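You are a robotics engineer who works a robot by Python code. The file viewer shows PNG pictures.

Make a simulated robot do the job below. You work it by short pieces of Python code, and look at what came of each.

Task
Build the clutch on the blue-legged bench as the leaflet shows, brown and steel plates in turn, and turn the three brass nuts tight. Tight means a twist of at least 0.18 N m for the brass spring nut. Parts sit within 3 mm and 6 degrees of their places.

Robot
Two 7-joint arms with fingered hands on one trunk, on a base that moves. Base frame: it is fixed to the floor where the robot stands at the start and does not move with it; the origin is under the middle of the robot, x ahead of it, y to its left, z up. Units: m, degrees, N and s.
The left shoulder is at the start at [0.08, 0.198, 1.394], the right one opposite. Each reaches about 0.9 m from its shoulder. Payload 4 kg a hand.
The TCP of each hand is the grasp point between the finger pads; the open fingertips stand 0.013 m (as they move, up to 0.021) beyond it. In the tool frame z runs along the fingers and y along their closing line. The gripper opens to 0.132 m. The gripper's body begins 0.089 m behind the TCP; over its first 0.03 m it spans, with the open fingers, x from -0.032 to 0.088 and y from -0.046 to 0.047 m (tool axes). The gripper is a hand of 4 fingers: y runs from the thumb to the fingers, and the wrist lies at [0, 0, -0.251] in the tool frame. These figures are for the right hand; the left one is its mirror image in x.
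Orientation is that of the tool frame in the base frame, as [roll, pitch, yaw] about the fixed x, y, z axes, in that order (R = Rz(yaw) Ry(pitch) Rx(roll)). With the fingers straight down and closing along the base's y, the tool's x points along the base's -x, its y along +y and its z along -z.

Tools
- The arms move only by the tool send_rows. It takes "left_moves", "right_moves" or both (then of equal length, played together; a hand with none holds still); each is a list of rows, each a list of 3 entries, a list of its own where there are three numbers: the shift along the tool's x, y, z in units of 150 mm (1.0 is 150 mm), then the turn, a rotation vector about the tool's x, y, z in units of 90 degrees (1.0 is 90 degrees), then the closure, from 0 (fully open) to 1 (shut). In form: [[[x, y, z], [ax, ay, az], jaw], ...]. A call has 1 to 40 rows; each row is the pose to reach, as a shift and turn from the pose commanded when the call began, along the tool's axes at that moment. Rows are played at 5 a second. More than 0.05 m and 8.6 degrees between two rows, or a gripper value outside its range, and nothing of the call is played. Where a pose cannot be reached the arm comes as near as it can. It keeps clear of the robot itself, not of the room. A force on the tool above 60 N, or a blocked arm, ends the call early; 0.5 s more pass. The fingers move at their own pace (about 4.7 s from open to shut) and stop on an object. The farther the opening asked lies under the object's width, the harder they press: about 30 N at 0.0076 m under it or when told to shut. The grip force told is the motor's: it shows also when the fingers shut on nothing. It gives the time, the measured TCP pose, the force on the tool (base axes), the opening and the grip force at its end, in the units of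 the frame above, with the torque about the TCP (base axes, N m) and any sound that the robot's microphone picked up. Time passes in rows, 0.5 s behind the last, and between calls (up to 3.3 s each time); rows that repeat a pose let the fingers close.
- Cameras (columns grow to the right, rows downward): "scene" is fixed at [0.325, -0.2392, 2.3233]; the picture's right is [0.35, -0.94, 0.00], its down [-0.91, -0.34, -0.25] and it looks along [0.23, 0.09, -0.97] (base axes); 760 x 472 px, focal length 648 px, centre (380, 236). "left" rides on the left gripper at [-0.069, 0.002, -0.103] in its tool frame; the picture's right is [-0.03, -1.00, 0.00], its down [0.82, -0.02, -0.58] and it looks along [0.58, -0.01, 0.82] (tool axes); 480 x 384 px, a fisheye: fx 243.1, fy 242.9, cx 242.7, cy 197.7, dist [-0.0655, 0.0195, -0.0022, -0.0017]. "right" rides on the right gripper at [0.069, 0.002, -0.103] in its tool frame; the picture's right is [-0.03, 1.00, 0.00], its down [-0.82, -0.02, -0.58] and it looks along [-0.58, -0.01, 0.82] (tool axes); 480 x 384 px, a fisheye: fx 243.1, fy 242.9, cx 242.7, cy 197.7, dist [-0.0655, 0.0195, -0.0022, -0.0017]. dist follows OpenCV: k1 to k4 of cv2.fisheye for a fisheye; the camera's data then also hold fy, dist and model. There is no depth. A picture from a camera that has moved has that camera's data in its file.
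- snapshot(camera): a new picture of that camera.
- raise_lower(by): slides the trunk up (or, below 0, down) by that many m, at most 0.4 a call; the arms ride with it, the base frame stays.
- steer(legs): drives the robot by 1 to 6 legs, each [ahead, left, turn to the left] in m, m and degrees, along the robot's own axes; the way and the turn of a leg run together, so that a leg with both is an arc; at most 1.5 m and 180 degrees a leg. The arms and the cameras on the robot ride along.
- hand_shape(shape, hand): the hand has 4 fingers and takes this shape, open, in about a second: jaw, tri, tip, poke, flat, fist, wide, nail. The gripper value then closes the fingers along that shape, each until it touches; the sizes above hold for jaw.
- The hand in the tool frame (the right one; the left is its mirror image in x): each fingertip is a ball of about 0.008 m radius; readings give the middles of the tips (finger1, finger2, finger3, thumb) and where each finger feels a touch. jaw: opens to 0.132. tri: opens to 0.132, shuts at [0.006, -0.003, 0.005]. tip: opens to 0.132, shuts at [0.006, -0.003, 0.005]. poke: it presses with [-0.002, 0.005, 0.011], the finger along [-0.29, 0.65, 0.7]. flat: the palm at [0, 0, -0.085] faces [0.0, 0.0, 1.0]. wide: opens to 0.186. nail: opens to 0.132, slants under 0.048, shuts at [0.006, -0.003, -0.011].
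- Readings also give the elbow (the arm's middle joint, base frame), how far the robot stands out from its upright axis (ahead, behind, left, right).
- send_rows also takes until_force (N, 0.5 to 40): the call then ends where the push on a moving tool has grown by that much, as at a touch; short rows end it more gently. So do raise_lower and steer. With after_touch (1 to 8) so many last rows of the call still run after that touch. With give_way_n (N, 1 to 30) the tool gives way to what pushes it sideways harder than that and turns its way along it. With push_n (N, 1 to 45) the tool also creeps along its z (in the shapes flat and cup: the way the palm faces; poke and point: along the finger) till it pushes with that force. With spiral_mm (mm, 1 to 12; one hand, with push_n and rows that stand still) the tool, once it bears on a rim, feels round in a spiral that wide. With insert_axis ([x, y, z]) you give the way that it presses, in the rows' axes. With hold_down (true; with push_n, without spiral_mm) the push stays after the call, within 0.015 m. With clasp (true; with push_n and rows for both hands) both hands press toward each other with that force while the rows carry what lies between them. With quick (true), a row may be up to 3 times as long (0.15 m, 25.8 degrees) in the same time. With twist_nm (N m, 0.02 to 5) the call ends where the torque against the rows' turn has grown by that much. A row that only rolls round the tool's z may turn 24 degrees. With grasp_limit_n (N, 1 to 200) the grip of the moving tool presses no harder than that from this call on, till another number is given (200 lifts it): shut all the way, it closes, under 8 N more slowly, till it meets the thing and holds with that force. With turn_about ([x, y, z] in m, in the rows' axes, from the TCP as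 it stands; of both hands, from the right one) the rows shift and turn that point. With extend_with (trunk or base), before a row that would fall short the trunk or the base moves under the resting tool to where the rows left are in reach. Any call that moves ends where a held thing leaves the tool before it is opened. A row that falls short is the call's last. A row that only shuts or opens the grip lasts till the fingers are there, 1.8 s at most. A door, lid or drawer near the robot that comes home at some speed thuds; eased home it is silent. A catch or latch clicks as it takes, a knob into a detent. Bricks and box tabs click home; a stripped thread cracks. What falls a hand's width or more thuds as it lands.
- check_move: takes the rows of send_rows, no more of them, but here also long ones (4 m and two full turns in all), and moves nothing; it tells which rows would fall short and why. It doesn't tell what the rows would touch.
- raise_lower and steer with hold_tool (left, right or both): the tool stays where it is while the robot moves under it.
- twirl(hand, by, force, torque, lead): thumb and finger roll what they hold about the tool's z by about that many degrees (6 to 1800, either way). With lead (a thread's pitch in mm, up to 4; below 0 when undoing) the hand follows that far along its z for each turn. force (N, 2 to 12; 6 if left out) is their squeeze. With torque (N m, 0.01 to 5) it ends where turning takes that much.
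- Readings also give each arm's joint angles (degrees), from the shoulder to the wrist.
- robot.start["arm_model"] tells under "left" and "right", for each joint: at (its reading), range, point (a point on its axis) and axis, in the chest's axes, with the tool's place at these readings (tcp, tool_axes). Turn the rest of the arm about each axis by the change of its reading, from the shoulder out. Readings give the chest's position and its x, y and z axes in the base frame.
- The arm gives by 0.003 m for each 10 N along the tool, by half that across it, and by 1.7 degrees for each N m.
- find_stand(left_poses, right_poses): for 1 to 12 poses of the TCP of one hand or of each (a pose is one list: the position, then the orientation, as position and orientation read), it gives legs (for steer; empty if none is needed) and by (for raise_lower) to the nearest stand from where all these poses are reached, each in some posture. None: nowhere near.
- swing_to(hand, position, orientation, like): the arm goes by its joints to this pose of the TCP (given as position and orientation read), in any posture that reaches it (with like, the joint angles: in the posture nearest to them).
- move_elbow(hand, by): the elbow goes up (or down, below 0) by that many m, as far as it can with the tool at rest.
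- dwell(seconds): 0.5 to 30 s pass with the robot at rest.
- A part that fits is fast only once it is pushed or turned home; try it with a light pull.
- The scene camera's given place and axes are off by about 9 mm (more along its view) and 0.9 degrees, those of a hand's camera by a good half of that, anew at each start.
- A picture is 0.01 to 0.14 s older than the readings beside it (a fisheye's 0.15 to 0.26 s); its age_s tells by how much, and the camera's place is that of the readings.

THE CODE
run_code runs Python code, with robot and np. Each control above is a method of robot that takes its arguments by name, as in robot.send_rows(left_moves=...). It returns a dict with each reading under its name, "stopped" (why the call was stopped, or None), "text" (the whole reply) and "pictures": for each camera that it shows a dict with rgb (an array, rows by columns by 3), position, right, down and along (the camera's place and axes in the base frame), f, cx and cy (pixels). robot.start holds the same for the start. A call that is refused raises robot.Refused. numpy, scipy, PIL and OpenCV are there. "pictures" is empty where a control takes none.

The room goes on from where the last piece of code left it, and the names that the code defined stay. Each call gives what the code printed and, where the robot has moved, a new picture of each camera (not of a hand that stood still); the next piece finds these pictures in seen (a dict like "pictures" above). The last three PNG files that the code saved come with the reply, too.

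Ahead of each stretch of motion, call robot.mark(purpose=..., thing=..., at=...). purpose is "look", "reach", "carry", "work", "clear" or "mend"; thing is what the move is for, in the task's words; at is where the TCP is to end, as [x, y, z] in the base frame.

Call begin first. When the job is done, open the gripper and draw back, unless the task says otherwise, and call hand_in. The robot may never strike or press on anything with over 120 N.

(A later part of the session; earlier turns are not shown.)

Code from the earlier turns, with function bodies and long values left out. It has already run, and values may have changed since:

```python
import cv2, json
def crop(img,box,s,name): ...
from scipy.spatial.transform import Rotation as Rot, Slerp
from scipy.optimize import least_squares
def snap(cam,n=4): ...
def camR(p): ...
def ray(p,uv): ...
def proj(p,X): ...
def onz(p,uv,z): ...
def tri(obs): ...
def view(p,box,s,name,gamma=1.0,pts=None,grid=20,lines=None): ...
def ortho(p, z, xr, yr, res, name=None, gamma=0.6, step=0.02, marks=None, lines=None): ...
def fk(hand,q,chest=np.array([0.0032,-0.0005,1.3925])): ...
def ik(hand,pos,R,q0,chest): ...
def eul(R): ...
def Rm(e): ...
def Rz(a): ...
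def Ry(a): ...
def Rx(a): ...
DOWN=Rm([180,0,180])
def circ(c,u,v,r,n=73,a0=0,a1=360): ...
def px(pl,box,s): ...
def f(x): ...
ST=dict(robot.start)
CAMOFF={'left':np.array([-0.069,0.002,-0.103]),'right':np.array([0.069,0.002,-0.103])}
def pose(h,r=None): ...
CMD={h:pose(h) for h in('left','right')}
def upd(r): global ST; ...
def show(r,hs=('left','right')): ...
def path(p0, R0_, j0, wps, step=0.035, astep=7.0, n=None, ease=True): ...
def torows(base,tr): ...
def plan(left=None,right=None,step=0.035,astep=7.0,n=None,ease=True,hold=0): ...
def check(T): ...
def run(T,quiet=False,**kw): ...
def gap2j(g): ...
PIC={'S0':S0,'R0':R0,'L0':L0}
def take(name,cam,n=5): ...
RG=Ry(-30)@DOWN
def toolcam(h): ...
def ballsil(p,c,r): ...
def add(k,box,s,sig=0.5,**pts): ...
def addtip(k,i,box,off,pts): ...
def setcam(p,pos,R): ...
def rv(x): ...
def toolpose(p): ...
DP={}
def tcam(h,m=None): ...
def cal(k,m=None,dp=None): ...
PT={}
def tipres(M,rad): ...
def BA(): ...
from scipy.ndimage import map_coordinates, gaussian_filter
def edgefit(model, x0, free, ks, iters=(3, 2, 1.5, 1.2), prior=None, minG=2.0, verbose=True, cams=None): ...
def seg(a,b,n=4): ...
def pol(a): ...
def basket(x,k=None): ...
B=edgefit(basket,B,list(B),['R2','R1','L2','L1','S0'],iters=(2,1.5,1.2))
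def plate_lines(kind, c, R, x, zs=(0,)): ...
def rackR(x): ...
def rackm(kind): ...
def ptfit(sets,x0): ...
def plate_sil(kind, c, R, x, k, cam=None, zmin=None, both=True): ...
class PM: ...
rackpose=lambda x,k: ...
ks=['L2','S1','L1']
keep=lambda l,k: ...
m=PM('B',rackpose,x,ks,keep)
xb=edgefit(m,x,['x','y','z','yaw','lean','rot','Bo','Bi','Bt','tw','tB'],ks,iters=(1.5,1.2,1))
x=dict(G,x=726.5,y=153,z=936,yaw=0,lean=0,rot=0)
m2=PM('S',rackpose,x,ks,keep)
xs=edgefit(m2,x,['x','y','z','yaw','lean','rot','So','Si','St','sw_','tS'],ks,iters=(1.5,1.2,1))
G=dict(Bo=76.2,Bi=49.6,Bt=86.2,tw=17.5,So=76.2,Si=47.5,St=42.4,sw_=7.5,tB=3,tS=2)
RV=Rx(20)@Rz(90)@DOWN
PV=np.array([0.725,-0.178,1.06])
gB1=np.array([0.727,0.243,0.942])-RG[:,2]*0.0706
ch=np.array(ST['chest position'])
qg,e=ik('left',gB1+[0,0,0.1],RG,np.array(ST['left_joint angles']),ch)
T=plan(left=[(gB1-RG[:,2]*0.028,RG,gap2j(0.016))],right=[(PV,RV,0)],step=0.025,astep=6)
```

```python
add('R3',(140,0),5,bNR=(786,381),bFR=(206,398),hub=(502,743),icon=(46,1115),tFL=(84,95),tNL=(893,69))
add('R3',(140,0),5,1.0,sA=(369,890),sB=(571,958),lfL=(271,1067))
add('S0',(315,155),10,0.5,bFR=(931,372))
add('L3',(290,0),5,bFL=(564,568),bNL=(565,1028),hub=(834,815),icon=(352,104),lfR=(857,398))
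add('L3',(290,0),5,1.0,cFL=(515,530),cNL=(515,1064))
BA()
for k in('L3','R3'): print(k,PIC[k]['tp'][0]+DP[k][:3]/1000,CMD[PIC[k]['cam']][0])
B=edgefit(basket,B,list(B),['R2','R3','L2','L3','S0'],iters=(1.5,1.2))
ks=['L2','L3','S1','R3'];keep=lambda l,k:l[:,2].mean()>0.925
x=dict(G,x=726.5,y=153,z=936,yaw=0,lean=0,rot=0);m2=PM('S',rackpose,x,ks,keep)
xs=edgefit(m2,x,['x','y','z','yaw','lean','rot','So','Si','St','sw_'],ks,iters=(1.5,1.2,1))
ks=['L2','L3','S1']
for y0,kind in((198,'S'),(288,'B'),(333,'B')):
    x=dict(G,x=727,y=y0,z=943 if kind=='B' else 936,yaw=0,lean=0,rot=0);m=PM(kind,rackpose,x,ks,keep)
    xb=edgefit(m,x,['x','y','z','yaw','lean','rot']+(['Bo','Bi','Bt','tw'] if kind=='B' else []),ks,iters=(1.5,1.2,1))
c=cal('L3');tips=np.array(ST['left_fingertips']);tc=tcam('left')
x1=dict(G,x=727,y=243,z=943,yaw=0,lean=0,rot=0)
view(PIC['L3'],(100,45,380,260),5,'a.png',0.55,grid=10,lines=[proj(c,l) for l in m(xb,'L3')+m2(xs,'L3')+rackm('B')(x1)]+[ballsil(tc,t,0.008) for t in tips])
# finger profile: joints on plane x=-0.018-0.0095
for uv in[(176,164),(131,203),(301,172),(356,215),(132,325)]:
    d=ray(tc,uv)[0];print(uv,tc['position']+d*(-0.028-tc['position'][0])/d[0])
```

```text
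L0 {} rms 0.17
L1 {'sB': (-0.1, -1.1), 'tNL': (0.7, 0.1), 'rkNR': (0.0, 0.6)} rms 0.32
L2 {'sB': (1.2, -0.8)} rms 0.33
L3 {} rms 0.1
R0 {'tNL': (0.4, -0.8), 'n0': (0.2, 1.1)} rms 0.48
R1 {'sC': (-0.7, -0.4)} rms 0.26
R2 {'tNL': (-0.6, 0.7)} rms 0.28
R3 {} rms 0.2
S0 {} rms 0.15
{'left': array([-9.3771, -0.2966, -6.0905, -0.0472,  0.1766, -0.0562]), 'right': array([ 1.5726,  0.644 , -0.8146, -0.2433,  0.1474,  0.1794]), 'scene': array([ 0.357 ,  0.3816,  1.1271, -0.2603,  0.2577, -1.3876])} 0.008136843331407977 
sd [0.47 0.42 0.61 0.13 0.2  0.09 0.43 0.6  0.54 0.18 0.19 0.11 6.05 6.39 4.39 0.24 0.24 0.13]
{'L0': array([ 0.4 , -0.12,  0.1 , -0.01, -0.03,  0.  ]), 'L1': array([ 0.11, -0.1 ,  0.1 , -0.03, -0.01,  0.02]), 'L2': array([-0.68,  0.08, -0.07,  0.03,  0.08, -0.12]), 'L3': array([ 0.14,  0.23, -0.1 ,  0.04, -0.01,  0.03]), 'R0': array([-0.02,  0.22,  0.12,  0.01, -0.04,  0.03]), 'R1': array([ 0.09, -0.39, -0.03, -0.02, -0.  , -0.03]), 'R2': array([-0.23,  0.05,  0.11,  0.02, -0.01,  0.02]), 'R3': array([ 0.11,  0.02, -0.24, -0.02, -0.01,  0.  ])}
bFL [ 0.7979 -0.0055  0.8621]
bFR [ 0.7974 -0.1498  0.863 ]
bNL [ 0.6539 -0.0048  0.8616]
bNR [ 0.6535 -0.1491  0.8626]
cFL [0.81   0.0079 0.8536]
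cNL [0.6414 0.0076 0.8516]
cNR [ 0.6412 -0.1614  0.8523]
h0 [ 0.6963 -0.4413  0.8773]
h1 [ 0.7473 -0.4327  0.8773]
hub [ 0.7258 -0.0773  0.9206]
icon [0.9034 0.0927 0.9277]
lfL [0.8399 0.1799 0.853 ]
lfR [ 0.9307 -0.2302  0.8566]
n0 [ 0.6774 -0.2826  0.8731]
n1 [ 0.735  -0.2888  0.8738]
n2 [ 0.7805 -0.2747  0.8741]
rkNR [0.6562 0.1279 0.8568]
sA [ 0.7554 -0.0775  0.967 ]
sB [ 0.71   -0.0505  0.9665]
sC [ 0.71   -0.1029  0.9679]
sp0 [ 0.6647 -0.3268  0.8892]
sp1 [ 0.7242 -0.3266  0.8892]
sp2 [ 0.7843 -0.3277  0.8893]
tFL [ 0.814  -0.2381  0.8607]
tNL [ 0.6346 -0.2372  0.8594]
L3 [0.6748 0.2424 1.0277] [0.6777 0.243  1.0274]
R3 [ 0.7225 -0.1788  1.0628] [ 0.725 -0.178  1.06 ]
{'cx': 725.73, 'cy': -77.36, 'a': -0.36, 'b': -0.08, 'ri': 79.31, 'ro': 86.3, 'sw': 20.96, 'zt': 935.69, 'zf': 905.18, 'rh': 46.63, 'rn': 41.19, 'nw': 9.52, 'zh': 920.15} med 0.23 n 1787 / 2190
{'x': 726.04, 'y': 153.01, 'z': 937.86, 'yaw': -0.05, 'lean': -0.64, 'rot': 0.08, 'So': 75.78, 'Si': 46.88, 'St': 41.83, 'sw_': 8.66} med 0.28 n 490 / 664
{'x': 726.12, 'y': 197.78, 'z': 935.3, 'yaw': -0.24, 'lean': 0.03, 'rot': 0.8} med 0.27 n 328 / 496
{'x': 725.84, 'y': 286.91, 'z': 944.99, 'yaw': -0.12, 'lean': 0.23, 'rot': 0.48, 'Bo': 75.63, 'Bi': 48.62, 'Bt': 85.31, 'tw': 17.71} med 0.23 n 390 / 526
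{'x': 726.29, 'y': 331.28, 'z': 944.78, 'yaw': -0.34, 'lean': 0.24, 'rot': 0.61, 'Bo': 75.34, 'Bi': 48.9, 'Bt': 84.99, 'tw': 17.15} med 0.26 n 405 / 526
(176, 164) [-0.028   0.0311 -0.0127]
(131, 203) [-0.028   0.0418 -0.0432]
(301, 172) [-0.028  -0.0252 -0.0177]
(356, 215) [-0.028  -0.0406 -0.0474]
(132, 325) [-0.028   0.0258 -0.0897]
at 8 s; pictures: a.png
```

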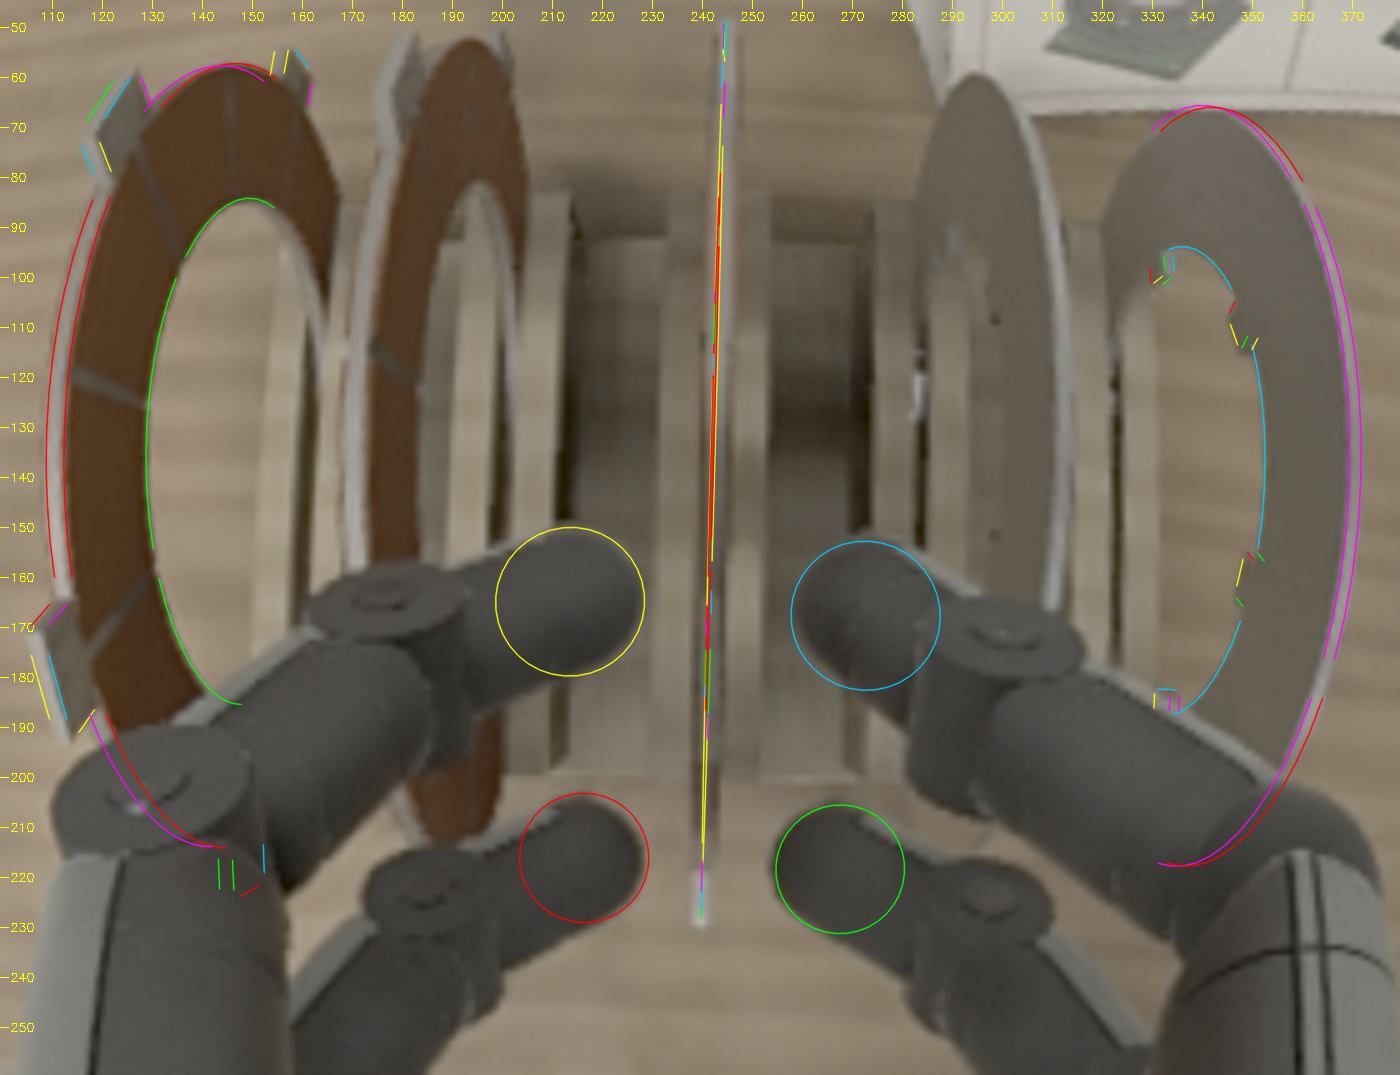

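```python
G=dict(Bo=75.6,Bi=49.0,Bt=85.2,tw=17.5,So=75.8,Si=47.2,St=42.2,sw_=8,tB=3,tS=2)
def sync(k):
    h=PIC[k]['cam'];cal(k);d=DP.get(k,np.zeros(6));CMD[h]=(PIC[k]['tp'][0]+d[:3]/1000,rv(d[3:])@PIC[k]['tp'][1])
sync('L3');sync('R3')
gB1=np.array([0.7261,0.2428,0.9448])-RG[:,2]*0.070
robot.mark(purpose='reach',thing='first brown plate',at=gB1.tolist())
T=plan(left=[(gB1,RG,gap2j(0.013))],step=0.008)
T['left']+=[(gB1,RG,1.0)]*2
r=run(T);print(r['left_fingertips'])
```

```text
t 11.0 stopped: None
  left [0.6918 0.2413 1.0055] [180.0, 30.0, -180.0] F [0.0, 0.1, -0.4] T [0.01, 0.02, -0.01] gap 0.001 grip 29.7
   left_mean force : [0.01, 0.07, -0.17]
   left_touch : [[-0.0177, 0.0011, 0.0032], [0.0186, 0.0018, 0.0047], [0.0179, -0.0022, 0.0043], [-0.0171, -0.0024, 0.0039]]
   right_mean force : [0.26, 0.11, 0.1]
   left joints allow a turn about the tool's z of : [40.0, -310.0]
  meas-cmd left [ 0.7    -1.5     0.0782] [-0.  0.  0.] 
[[-0.0183, 0.0069, 0.004], [0.0178, 0.0068, 0.0037], [0.0181, -0.0064, 0.0043], [-0.0181, -0.0064, 0.0046]]
at 11 s; pictures: scene, left
```

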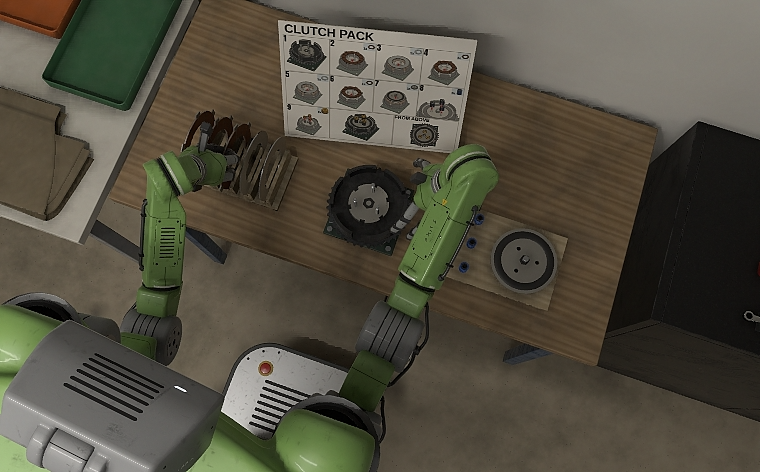

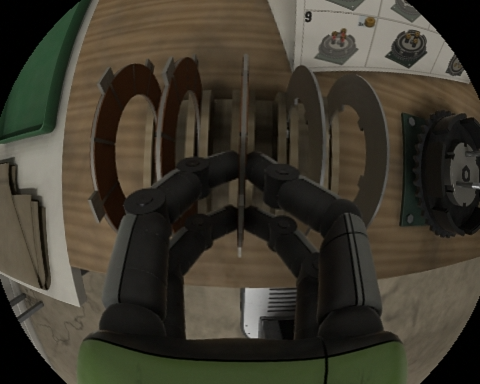

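```python
take('L4','left');print(cal('L4')['position'],PIC['L4']['tp'][0])
C0=np.array([0.7258,-0.0773,0]);ZF=0.9052
def RI(pitch,roll=90,yaw=0): return Rz(yaw)@Ry(pitch)@Rx(roll)@Ry(-90)@DOWN
hov=C0+np.array([-0.060,0,1.04])
W=[(gB1+[0,0,0.07],RG,1,0.02),(gB1+[-0.012,-0.004,0.165],RI(57,5),1,0.03),([0.665,0.07,1.16],RI(42,62),1),([0.665,-0.065,1.085],RI(27,88),1,0.03),(hov,RI(22),1,0.02)]
T=plan(left=W,step=0.035,astep=7);print(len(T['left']))
check(T)
robot.mark(purpose='carry',thing='first brown plate',at=hov.tolist())
r=run(T)
take('L5','left');take('R5','right');take('S5','scene');
view(PIC['R5'],(110,50,400,340),4,'a.png',0.55)
```

```text
[0.706  0.2444 1.1399] [0.6924 0.2427 1.0063]
25
every row is in reach
left fingertips at the last pose, as now bent (base frame): [[0.671, -0.095, 1.047], [0.671, -0.059, 1.047], [0.667, -0.059, 1.035], [0.666, -0.095, 1.035]]
t 17.0 stopped: None
  left [ 0.6648 -0.0769  1.0418] [112.2, 0.0, 89.5] F [-0.3, 0.0, -1.2] T [0.0, 0.04, -0.01] gap 0.0012 grip 29.7
   left_touch : [[-0.0174, 0.0015, 0.0039], [0.0178, 0.0017, 0.0039], [0.0185, -0.0018, 0.0047], [-0.0169, -0.0021, 0.0037]]
   left joints allow a turn about the tool's z of : [30.0, -320.0]
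  meas-cmd left [-1.   0.4  1.8] [ 0.   0.2 -0.5]
at 17 s; pictures: scene, left, a.png
```

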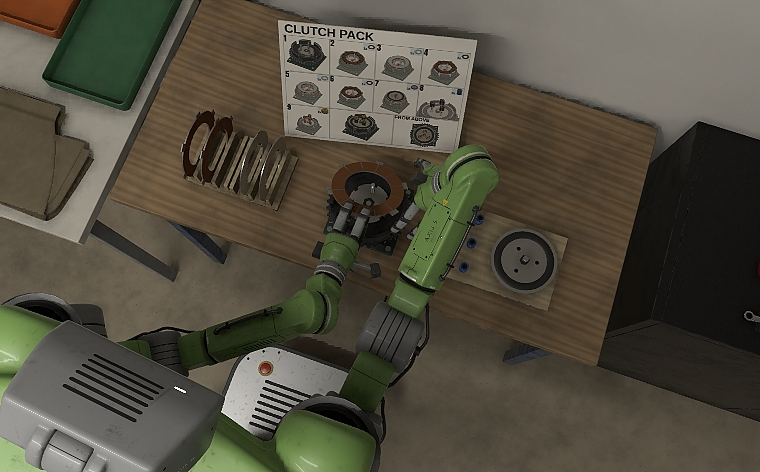

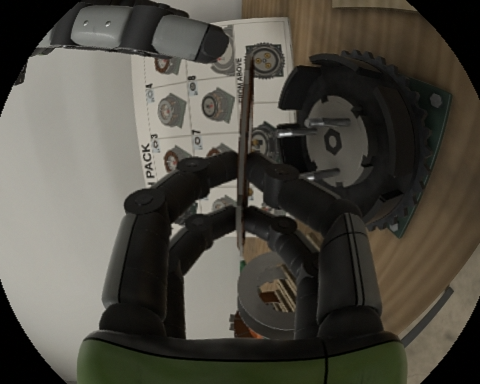

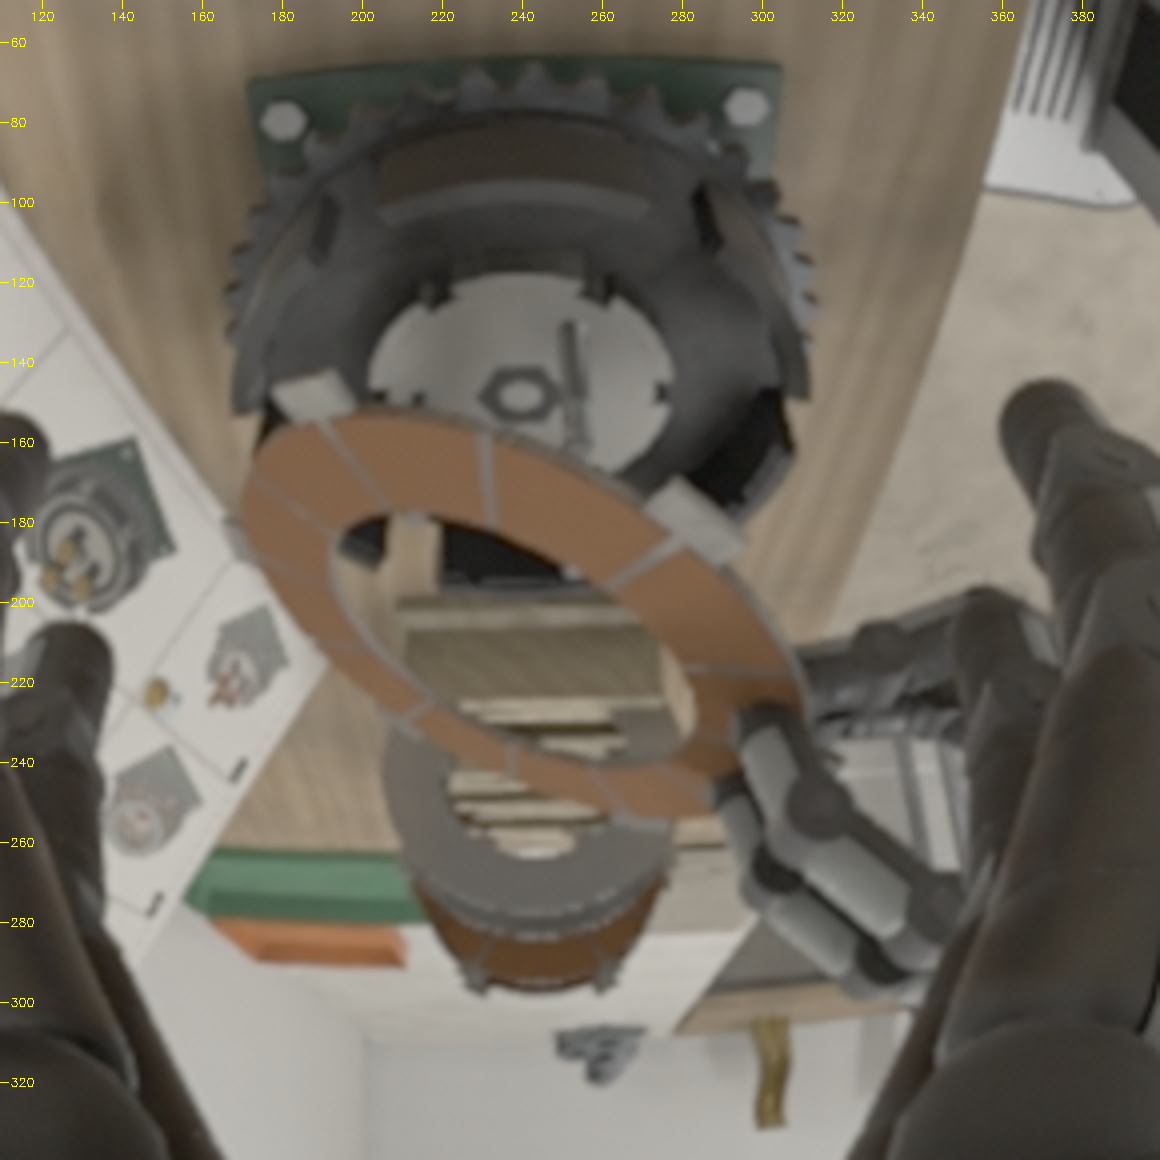

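```python
def lock(k,extra=None,use_basket=True,iters=(2,1.5,1.0)):
    DP.pop(k,None);cal(k);P_=PIC[k]['tp'][0];Ls=(basket(B,k) if use_basket else [])+(extra or [])
    nm=list('abcdef')
    def m(x,k_):
        d=np.array([x[n] for n in nm]);return [(l-P_-d[:3]/1000)@rv(d[3:])+P_ for l in Ls]
    x=edgefit(m,dict.fromkeys(nm,0.),nm,[k],iters=iters,prior={n:(0,s) for n,s in zip(nm,[.6,.6,.6,.1,.1,.1])},verbose=False)
    DP[k]=np.array([x[n] for n in nm]);print('lock',k,DP[k].round(2))
def lockref(k,ref):
    # same stand as ref: register by tracked static corners
    g=lambda p:cv2.cvtColor((255*(np.clip(p['rgb'],0,255)/255)**0.6).astype(np.uint8),cv2.COLOR_RGB2GRAY)
    a,b=g(PIC[ref]),g(PIC[k]);cr=cal(ref)
    X=np.array([PT[n] for n in('bNR','bFR','tFL','tNL','icon','cNR')]+list(onz(cr,[(83,110),(37,143),(47,242),(78,49)],0.93)))
    u=proj(cr,X).astype(np.float32);v,st,er=cv2.calcOpticalFlowPyrLK(a,b,u[:,None],None,winSize=(13,13),maxLevel=1);v=v[:,0]
    cal(k);P0,R0_=truepose(ref);P1,R1=PIC[k]['tp'];d0=np.r_[(P0-P1)*1000,Rot.from_matrix(R0_@R1.T).as_rotvec(degrees=True)]
    r=least_squares(lambda d:np.r_[(proj(cal(k,None,d),X)-v).ravel()/0.15,(d-d0)/[.5,.5,.5,.06,.06,.06]],d0,loss='soft_l1');DP[k]=r.x;print('lockref',k,(r.x-d0).round(2))
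def truepose(k):
    cal(k);d=DP.get(k,np.zeros(6));return PIC[k]['tp'][0]+d[:3]/1000,rv(d[3:])@PIC[k]['tp'][1]
flatpose=lambda x,k:(np.array([x['x'],x['y'],x['z']]),Ry(x['pitch'])@Rx(x['roll'])@Rz(x['rot']))
lockref('R5','R3');lock('L5')
P5,R5=truepose('L5');c=(P5+R5[:,2]*0.0705)*1000;print(P5,eul(R5),c)
ks=['R5','S5','L5']
x=dict(G,x=c[0]-0.7,y=c[1],z=c[2]-2,pitch=24,roll=0,rot=0);m=PM('B',flatpose,x,ks)
x=edgefit(m,x,['x','y','z','pitch','roll','rot'],ks,iters=(3,2,1.2))
x5=edgefit(m,x,['x','y','z','pitch','roll','rot','Bo','Bi','Bt','tw','tB'],ks,iters=(1.2,1))
view(PIC['R5'],(150,120,340,280),7,'a.png',0.55,lines=[proj(cal('R5'),l) for l in m(x5,'R5')])
view(PIC['L5'],(160,40,440,270),5,'b.png',0.55,lines=[proj(cal('L5'),l) for l in m(x5,'L5')+basket(B,'L5')])
view(PIC['S5'],(315,150,425,260),9,'c.png',0.55,lines=[proj(cal('S5'),l) for l in m(x5,'S5')])
```

```text
lockref R5 [-0.14 -0.87 -0.08 -0.02 -0.05 -0.03]
lock L5 [ 0.16 -0.89 -0.79 -0.04  0.05 -0.02]
[ 0.664  -0.0783  1.0411] [112.2924   0.0241  89.5271] [ 729.2515  -78.8068 1014.404 ]
{'x': 729.44, 'y': -77.45, 'z': 1011.86, 'pitch': 25.0, 'roll': 0.51, 'rot': 0.08} med 0.38 n 617 / 898
{'x': 729.41, 'y': -77.0, 'z': 1011.84, 'pitch': 24.92, 'roll': 0.42, 'rot': 0.23, 'Bo': 76.08, 'Bi': 48.72, 'Bt': 85.06, 'tw': 17.45, 'tB': 2.82} med 0.33 n 583 / 898
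at 17 s; pictures: a.png, b.png, c.png
```

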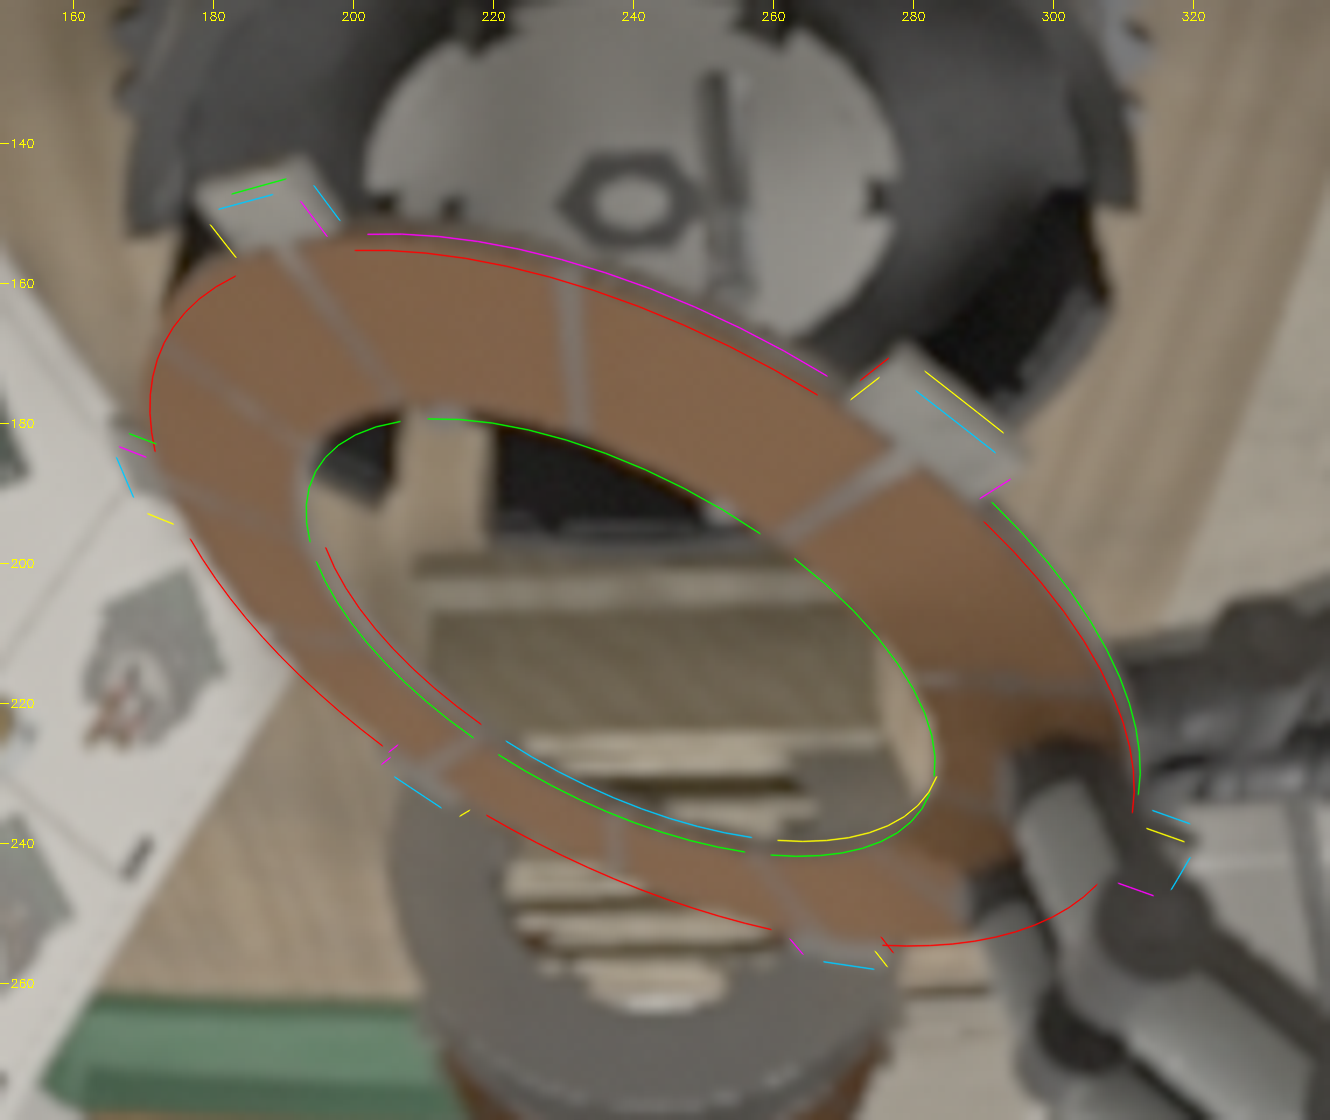

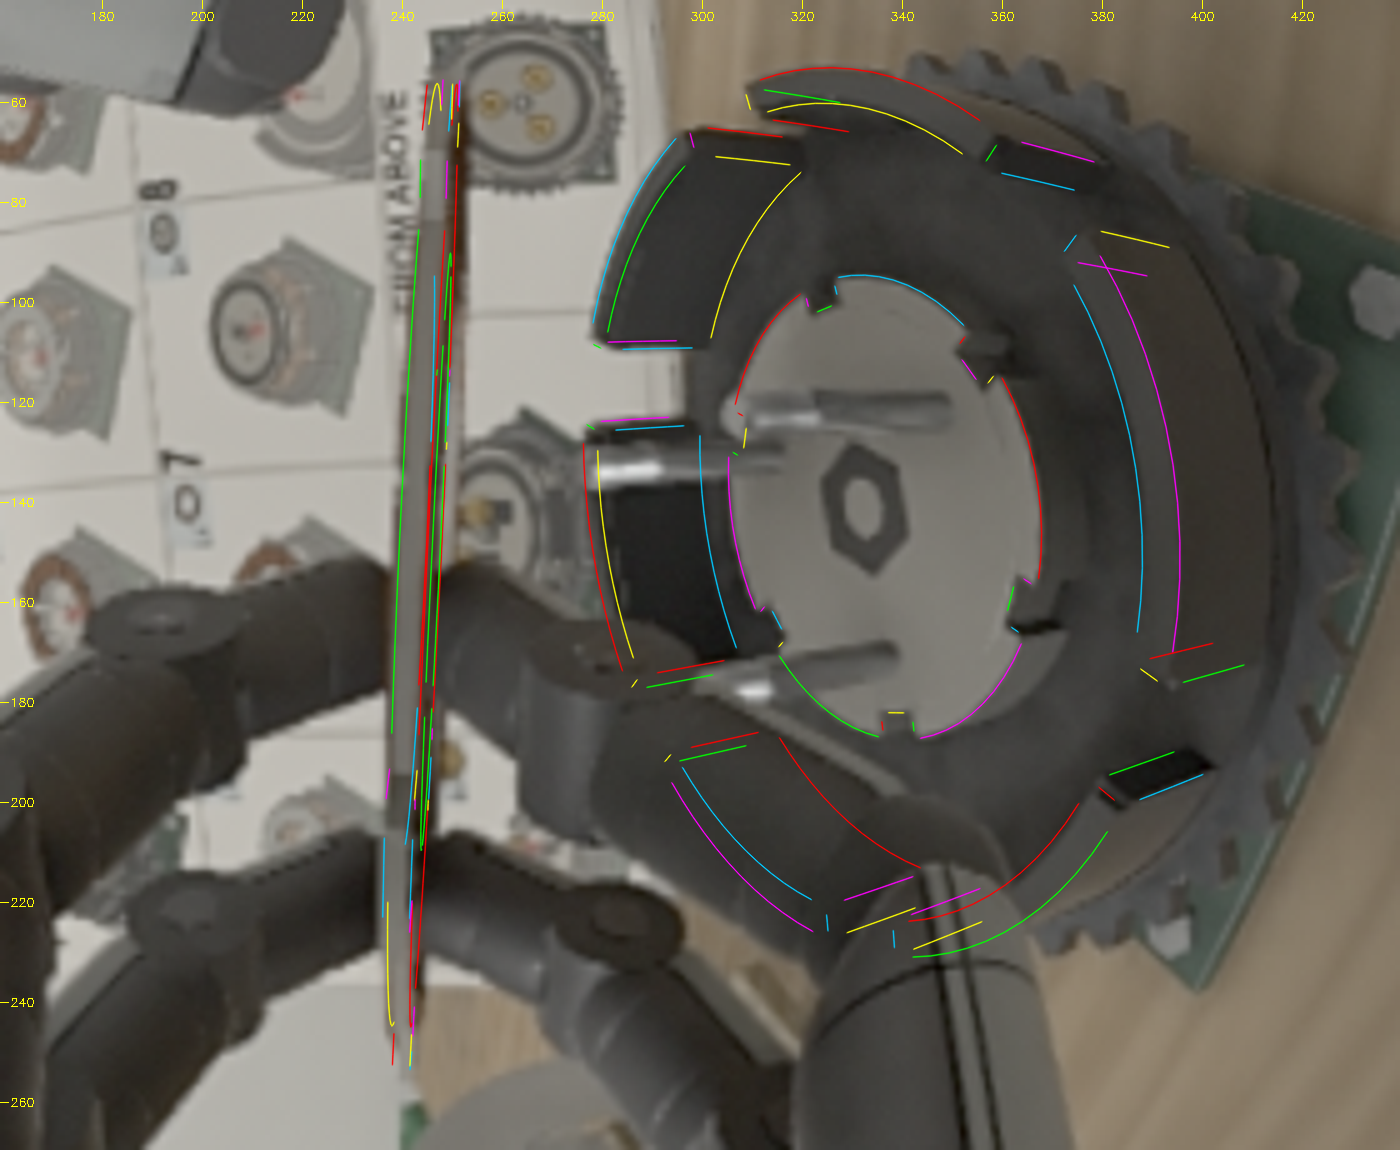

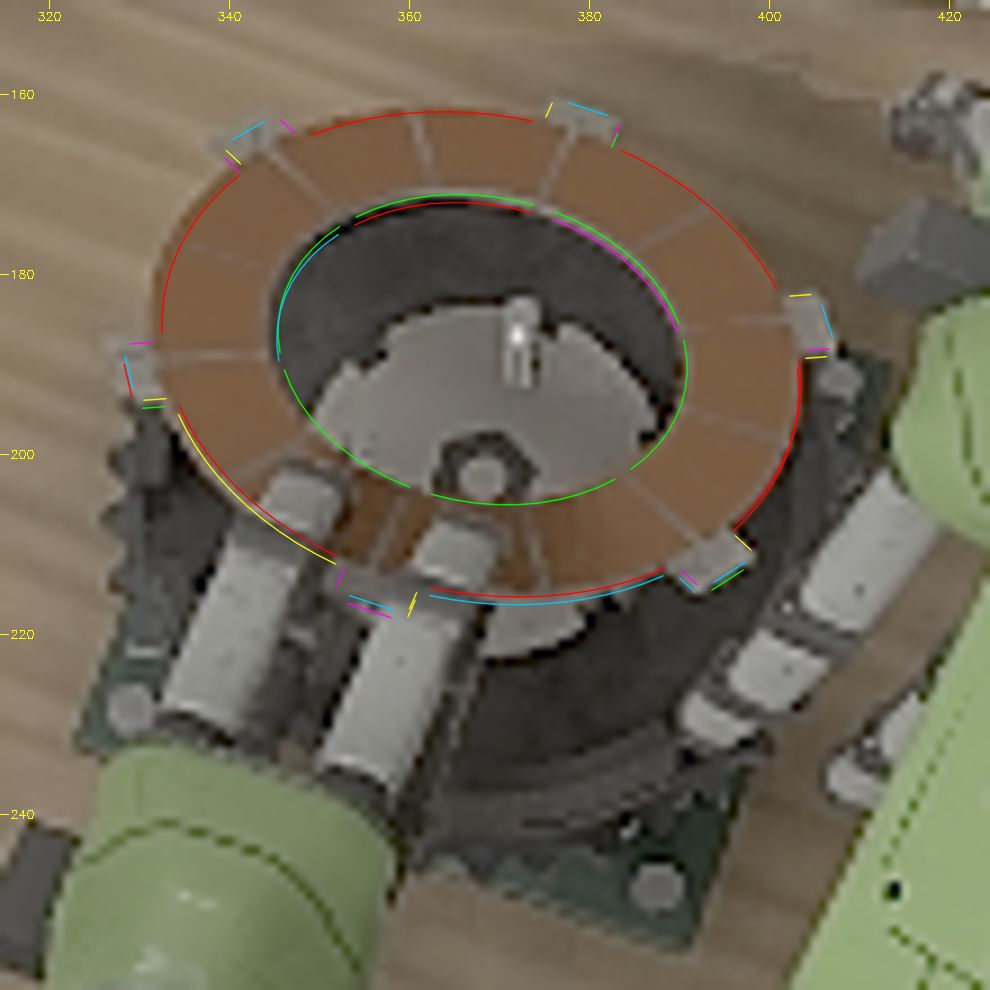

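```python
ks=['R5','S5']
x=dict(x5,z=1010.8,tB=3.5);m=PM('B',flatpose,x,ks)
x=edgefit(m,x,['x','y','z','pitch','roll','rot'],ks,iters=(2,1.2))
x5=edgefit(m,x,['x','y','z','pitch','roll','rot','Bo','Bi','Bt','tw','tB'],ks,iters=(1.2,1,1))
view(PIC['R5'],(150,120,340,280),7,'a.png',0.55,lines=[proj(cal('R5'),l) for l in m(x5,'R5')])
cp,Rp=flatpose(x5,0);print('plate in tool',R5.T@(cp/1000-P5)*1000,(R5.T@Rp).round(3))
tc=tcam('left')
for uv in px([(165,620),(600,665),(935,840)],(160,40),5).tolist()+[(144,202)]:
    d=ray(tc,uv)[0];print(uv,(tc['position']+d*(-0.0275-tc['position'][0])/d[0])*1000)
for uv in px([(185,912),(620,922)],(160,40),5).tolist():
    d=ray(tc,uv)[0];print(uv,(tc['position']+d*(0.0085-tc['position'][0])/d[0])*1000)
for uv in px([(500,565),(590,615),(690,690),(800,745),(890,795)],(160,40),5).tolist():
    d=ray(tc,uv)[0];print('back',uv,(tc['position']+d*(-0.021-tc['position'][0])/d[0])*1000)
```

```text
{'x': 729.59, 'y': -76.2, 'z': 1010.4, 'pitch': 24.93, 'roll': 0.85, 'rot': 0.39} med 0.38 n 434 / 596
{'x': 730.11, 'y': -75.01, 'z': 1009.38, 'pitch': 25.62, 'roll': 0.21, 'rot': -0.12, 'Bo': 77.9, 'Bi': 49.94, 'Bt': 86.75, 'tw': 18.47, 'tB': 3.33} med 0.23 n 470 / 596
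plate in tool [ 3.8025 -4.332  73.1646] [[ 0.005  1.    -0.   ]
 [-0.058  0.001  0.998]
 [ 0.998 -0.005  0.058]]
[192.6, 163.6] [-27.5     23.428  -11.3745]
[279.6, 172.6] [-27.5    -15.5675 -18.1171]
[346.6, 207.6] [-27.5    -38.6026 -42.4164]
(144, 202) [-27.5     36.9108 -41.6728]
[196.6, 222.0] [  8.5     24.612  -10.7282]
[283.6, 224.0] [  8.5    -22.9092 -10.829 ]
back [259.6, 152.6] [-21.      -9.2905  16.0857]
back [277.6, 162.6] [-21.     -18.1235   4.2765]
back [297.6, 177.6] [-21.     -26.0741 -10.7064]
back [319.6, 188.6] [-21.     -34.9015 -19.8252]
back [337.6, 198.6] [-21.     -41.5552 -27.4321]
at 17 s; pictures: a.png
```

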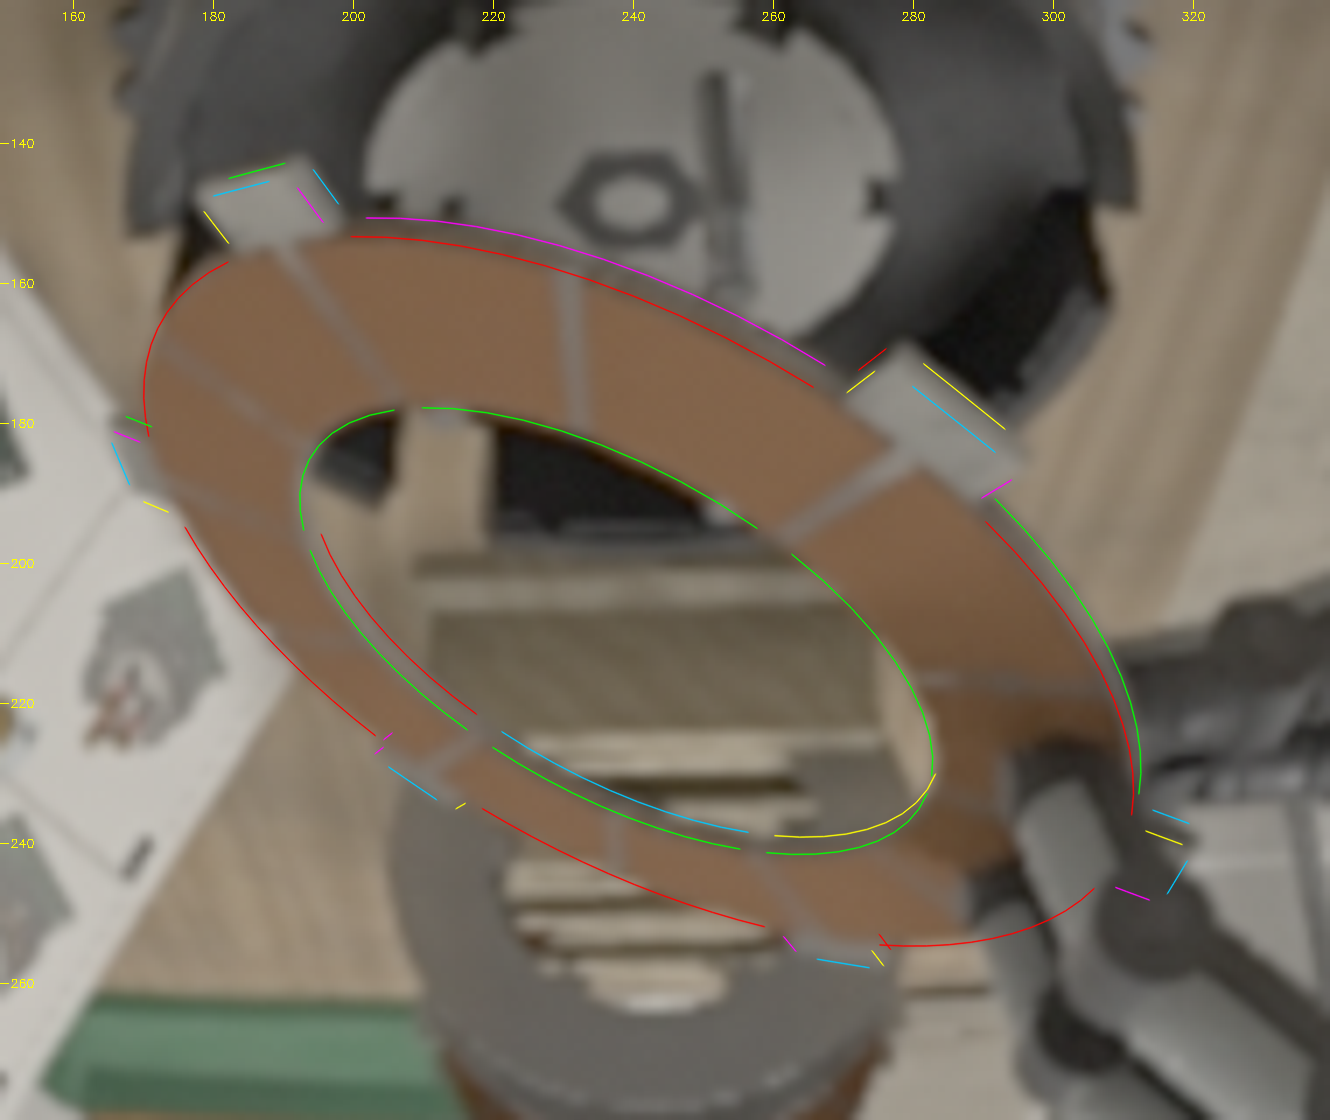

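```python
def edgefit(model,x0,free,ks,iters=(3,2,1.5,1.2),prior=None,minG=1.2,verbose=True,cams=None,extra=None,wk={}):
    x=dict(x0);C=cams or {k:cal(k) for k in ks}
    IM={k:gaussian_filter(PIC[k]['rgb'].astype(float),(0.5,0.5,0)) for k in ks}
    def pts(x,k):
        Ls=model(x,k);U=[proj(C[k],L) for L in Ls]
        return np.vstack(U),np.vstack([np.gradient(u,axis=0) for u in U])
    for rng in iters:
        tg={}
        for k in ks:
            U,Tn=pts(x,k);Tn/=np.linalg.norm(Tn,axis=1)[:,None]+1e-12;N=np.stack([-Tn[:,1],Tn[:,0]],1)
            s=np.arange(-rng-0.5,rng+0.51,0.125);Q=U[:,None]+N[:,None]*s[None,:,None]
            V=np.stack([map_coordinates(IM[k][...,c],[Q[...,1],Q[...,0]],order=3,mode='nearest') for c in range(3)],-1)
            Gd=np.linalg.norm(V[:,8:]-V[:,:-8],axis=2)/1.73;sm=s[4:-4];i=Gd.argmax(1);g=Gd.max(1)
            ok=(i>0)&(i<len(sm)-1)&(g>minG)
            tg[k]=(U+N*sm[i][:,None],N,ok*np.clip(g/6,0,1)*wk.get(k,1))
        def f(v):
            y=dict(x);y.update(zip(free,v));out=[]
            for k in ks:
                U,_=pts(y,k);E,N,w=tg[k];out.append(((U-E)*N).sum(1)*w)
            if prior: out.append(np.repeat([(y[n]-m)/sg*0.2 for n,(m,sg) in prior.items()],12))
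            if extra: out.append(np.repeat(np.array(extra(y))*0.2,12))
            return np.concatenate(out)
        r=least_squares(f,[x[n] for n in free],loss='cauchy',f_scale=0.4);x.update(zip(free,r.x))
    if verbose: print({n:round(float(x[n]),2) for n in free},'med',np.median(np.abs(r.fun[r.fun!=0])).round(2),'n',(r.fun!=0).sum(),'/',len(r.fun))
    return x
lock('L5')
B=edgefit(basket,B,list(B),['R2','R3','L2','L5','S0'],iters=(1.5,1.2))
for k in ['R2','R3','R5','L2','L5','S0']:
    print(k,end=' ');edgefit(basket,B,['cx','cy','a','b'],[k],iters=(1.5,1.2))
x5=edgefit(m,x5,['x','y','z','pitch','roll','rot','Bo','Bi','Bt','tw','tB'],['R5','S5'],iters=(1.2,1,1))
edgefit(m,x5,['x','y','rot','Bo','Bi','Bt','tw'],['S5'],iters=(1.2,1,1))
P5,R5=truepose('L5');cp,Rp=flatpose(x5,0);print('plate in tool',R5.T@(cp/1000-P5)*1000,(R5.T@Rp).round(3))
ks=['L2','L3','L4','S1'];keep=lambda l,k:l[:,2].mean()>0.925
for y0,kind in((153,'S'),(331.5,'B')):
    x=dict(G,x=726.2,y=y0,z=944 if kind=='B' else 936,yaw=0,lean=0,rot=0);mm=PM(kind,rackpose,x,ks,keep)
    xb=edgefit(mm,x,['x','y','z','yaw','lean','rot']+(['Bo','Bi','Bt','tw','tB'] if kind=='B' else ['So','Si','St','sw_','tS']),ks,iters=(1.5,1.2,1))
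def tabcorners(x):
    c,R=flatpose(x,0);return np.array([(R@(pol(60*i)*r+pol(60*i+90)*s*x['tw']/2)+c)/1000 for i in range(6) for r in(x['Bo']-.5,x['Bt']) for s in(-1,1)])
view(PIC['L5'],(215,45,275,265),6,'b.png',0.55,pts=proj(cal('L5'),tabcorners(x5)),grid=10)
view(PIC['L4'],(215,45,275,265),6,'c.png',0.55,grid=10)
print(proj(cal('L5'),tabcorners(x5)).round(1).tolist())
```

```text
lock L5 [ 0.08 -0.86 -0.78 -0.02  0.04  0.  ]
{'cx': 725.71, 'cy': -77.28, 'a': -0.36, 'b': -0.15, 'ri': 79.58, 'ro': 86.39, 'sw': 20.84, 'zt': 935.92, 'zf': 904.69, 'rh': 46.35, 'rn': 40.9, 'nw': 10.1, 'zh': 920.16} med 0.21 n 1723 / 2190
R2 {'cx': 726.05, 'cy': -77.56, 'a': -0.26, 'b': -0.15} med 0.18 n 355 / 438
R3 {'cx': 725.59, 'cy': -77.14, 'a': -0.3, 'b': -0.19} med 0.26 n 326 / 438
R5 {'cx': 726.11, 'cy': -77.56, 'a': -0.5, 'b': 0.02} med 0.22 n 267 / 438
L2 {'cx': 725.72, 'cy': -76.9, 'a': -0.36, 'b': -0.07} med 0.18 n 349 / 438
L5 {'cx': 725.57, 'cy': -77.24, 'a': -0.36, 'b': -0.22} med 0.21 n 296 / 438
S0 {'cx': 725.49, 'cy': -77.28, 'a': -0.28, 'b': -0.22} med 0.2 n 407 / 438
{'x': 730.13, 'y': -74.99, 'z': 1009.4, 'pitch': 25.61, 'roll': 0.2, 'rot': -0.21, 'Bo': 78.0, 'Bi': 50.01, 'Bt': 86.85, 'tw': 18.09, 'tB': 3.24} med 0.25 n 480 / 596
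{'x': 730.12, 'y': -74.9, 'rot': -0.17, 'Bo': 77.89, 'Bi': 49.4, 'Bt': 87.01, 'tw': 18.43} med 0.24 n 272 / 306
plate in tool [ 3.7531 -4.2894 73.2683] [[ 0.003  1.    -0.   ]
 [-0.058  0.     0.998]
 [ 0.998 -0.003  0.058]]
{'x': 726.51, 'y': 152.32, 'z': 932.53, 'yaw': -0.46, 'lean': -0.24, 'rot': -0.26, 'So': 77.4, 'Si': 48.3, 'St': 42.76, 'sw_': 8.3, 'tS': 0.02} med 0.22 n 497 / 664
{'x': 726.81, 'y': 330.89, 'z': 944.92, 'yaw': -0.36, 'lean': 0.04, 'rot': 0.23, 'Bo': 75.51, 'Bi': 48.39, 'Bt': 84.98, 'tw': 17.67, 'tB': 2.29} med 0.26 n 527 / 700
[[250.7, 115.3], [250.1, 130.4], [250.9, 113.2], [250.3, 127.8], [247.2, 184.9], [246.2, 199.7], [247.1, 188.7], [246.2, 203.1], [242.9, 240.2], [242.1, 246.0], [242.3, 250.2], [241.5, 256.7], [241.2, 221.0], [242.0, 194.9], [240.1, 232.1], [240.8, 205.5], [248.0, 83.7], [249.4, 66.8], [248.1, 70.7], [249.6, 54.7], [251.8, 62.6], [251.9, 70.9], [252.2, 53.9], [252.3, 62.6]]
at 17 s; pictures: b.png, c.png
```

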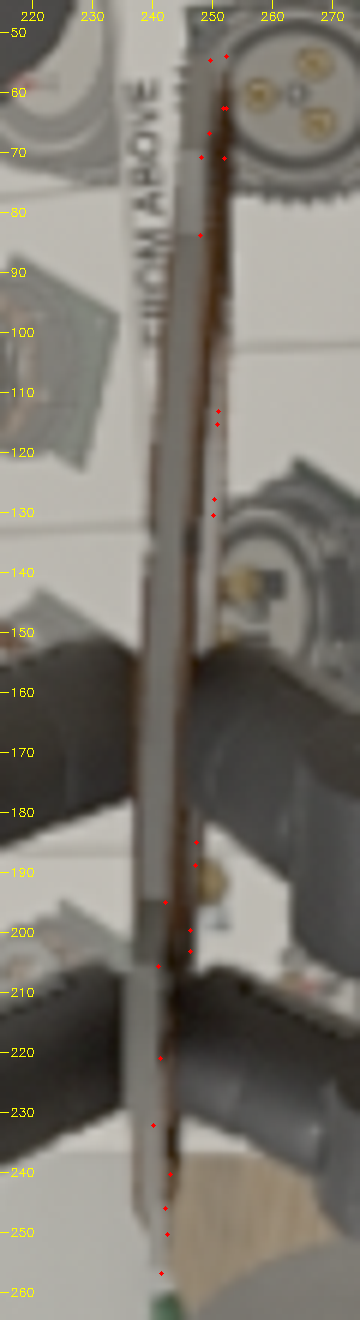

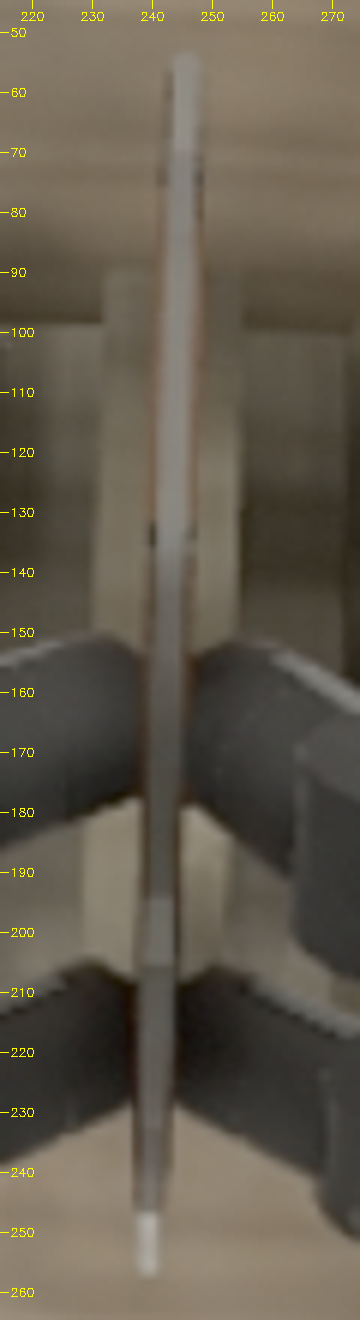

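```python
G=dict(Bo=78,Bi=50,Bt=87,tw=18,So=78,Si=48,St=42.5,sw_=7.5,tB=3.5,tS=2.5)
C0=np.array([0.7257,-0.0773,0])
def handfor(kL,xfit,tgt):
    P_,R_=truepose(kL);c,R=flatpose(xfit,0);c2,R2=flatpose(tgt,0);D=R2@R.T
    return c2/1000+D@(P_-c/1000),D@R_
sync('L5')
tgt=dict(x=725.7+2.8,y=-77.3,z=960,pitch=21.5,roll=0,rot=-0.3)
p_,R_=handfor('L5',x5,tgt);print(p_,eul(R_))
robot.mark(purpose='carry',thing='first brown plate',at=(p_-[0,0,0.02]).tolist())
r=run(plan(left=[(p_,R_,1)],step=0.012))
N=[5]
def look3(ref='R3'):
    N[0]+=1;n=N[0];take('L%d'%n,'left');take('R%d'%n,'right');take('S%d'%n,'scene');lockref('R%d'%n,ref);lock('L%d'%n);return n
def fitplate(kind,n,x0,useL=False,iters=(3,2,1.2,1),box=(150,70,340,240),free=['x','y','z','pitch','roll','rot'],**kw):
    ks=['R%d'%n,'S%d'%n]+(['L%d'%n] if useL else []);x=dict(G,**x0);m=PM(kind,flatpose,x,ks)
    x=edgefit(m,x,free,ks,iters=iters,**kw)
    view(PIC[ks[0]],box,6,'a.png',0.55,lines=[proj(cal(ks[0]),l) for l in m(x,ks[0])])
    P_,R_=truepose('L%d'%n);cp,Rp=flatpose(x,0);print('tool',P_,eul(R_),'plate in tool',R_.T@(cp/1000-P_)*1000)
    return x
n=look3();x6=fitplate('B',n,tgt)
```

```text
[ 0.6602 -0.0804  0.9869] [108.1688   0.1921  89.5451]
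t 18.9 stopped: None
  left [ 0.6611 -0.08    0.9867] [107.9, 0.3, 89.8] F [0.3, 1.0, -0.9] T [0.02, 0.04, -0.02] gap 0.0012 grip 30.1
   left_touch : [[-0.018, 0.002, 0.0033], [0.0183, 0.0013, 0.0037], [0.0178, -0.0022, 0.0036], [-0.0176, -0.0014, 0.0041]]
   left joints allow a turn about the tool's z of : [50.0, -300.0]
  meas-cmd left [ 0.9047  0.4207 -0.2343] [-0.11 -0.27  0.26] 
lockref R6 [-0.64 -0.93  0.27  0.01 -0.07 -0.02]
lock L6 [ 0.2  -0.15  0.44 -0.03 -0.03 -0.02]
{'x': 727.79, 'y': -77.36, 'z': 961.36, 'pitch': 21.79, 'roll': -0.24, 'rot': -0.3} med 0.24 n 465 / 606
tool [ 0.6604 -0.08    0.9873] [107.8882   0.2999  89.7486] plate in tool [ 3.0951 -3.9755 72.0441]
at 19 s; pictures: scene, left, a.png
```

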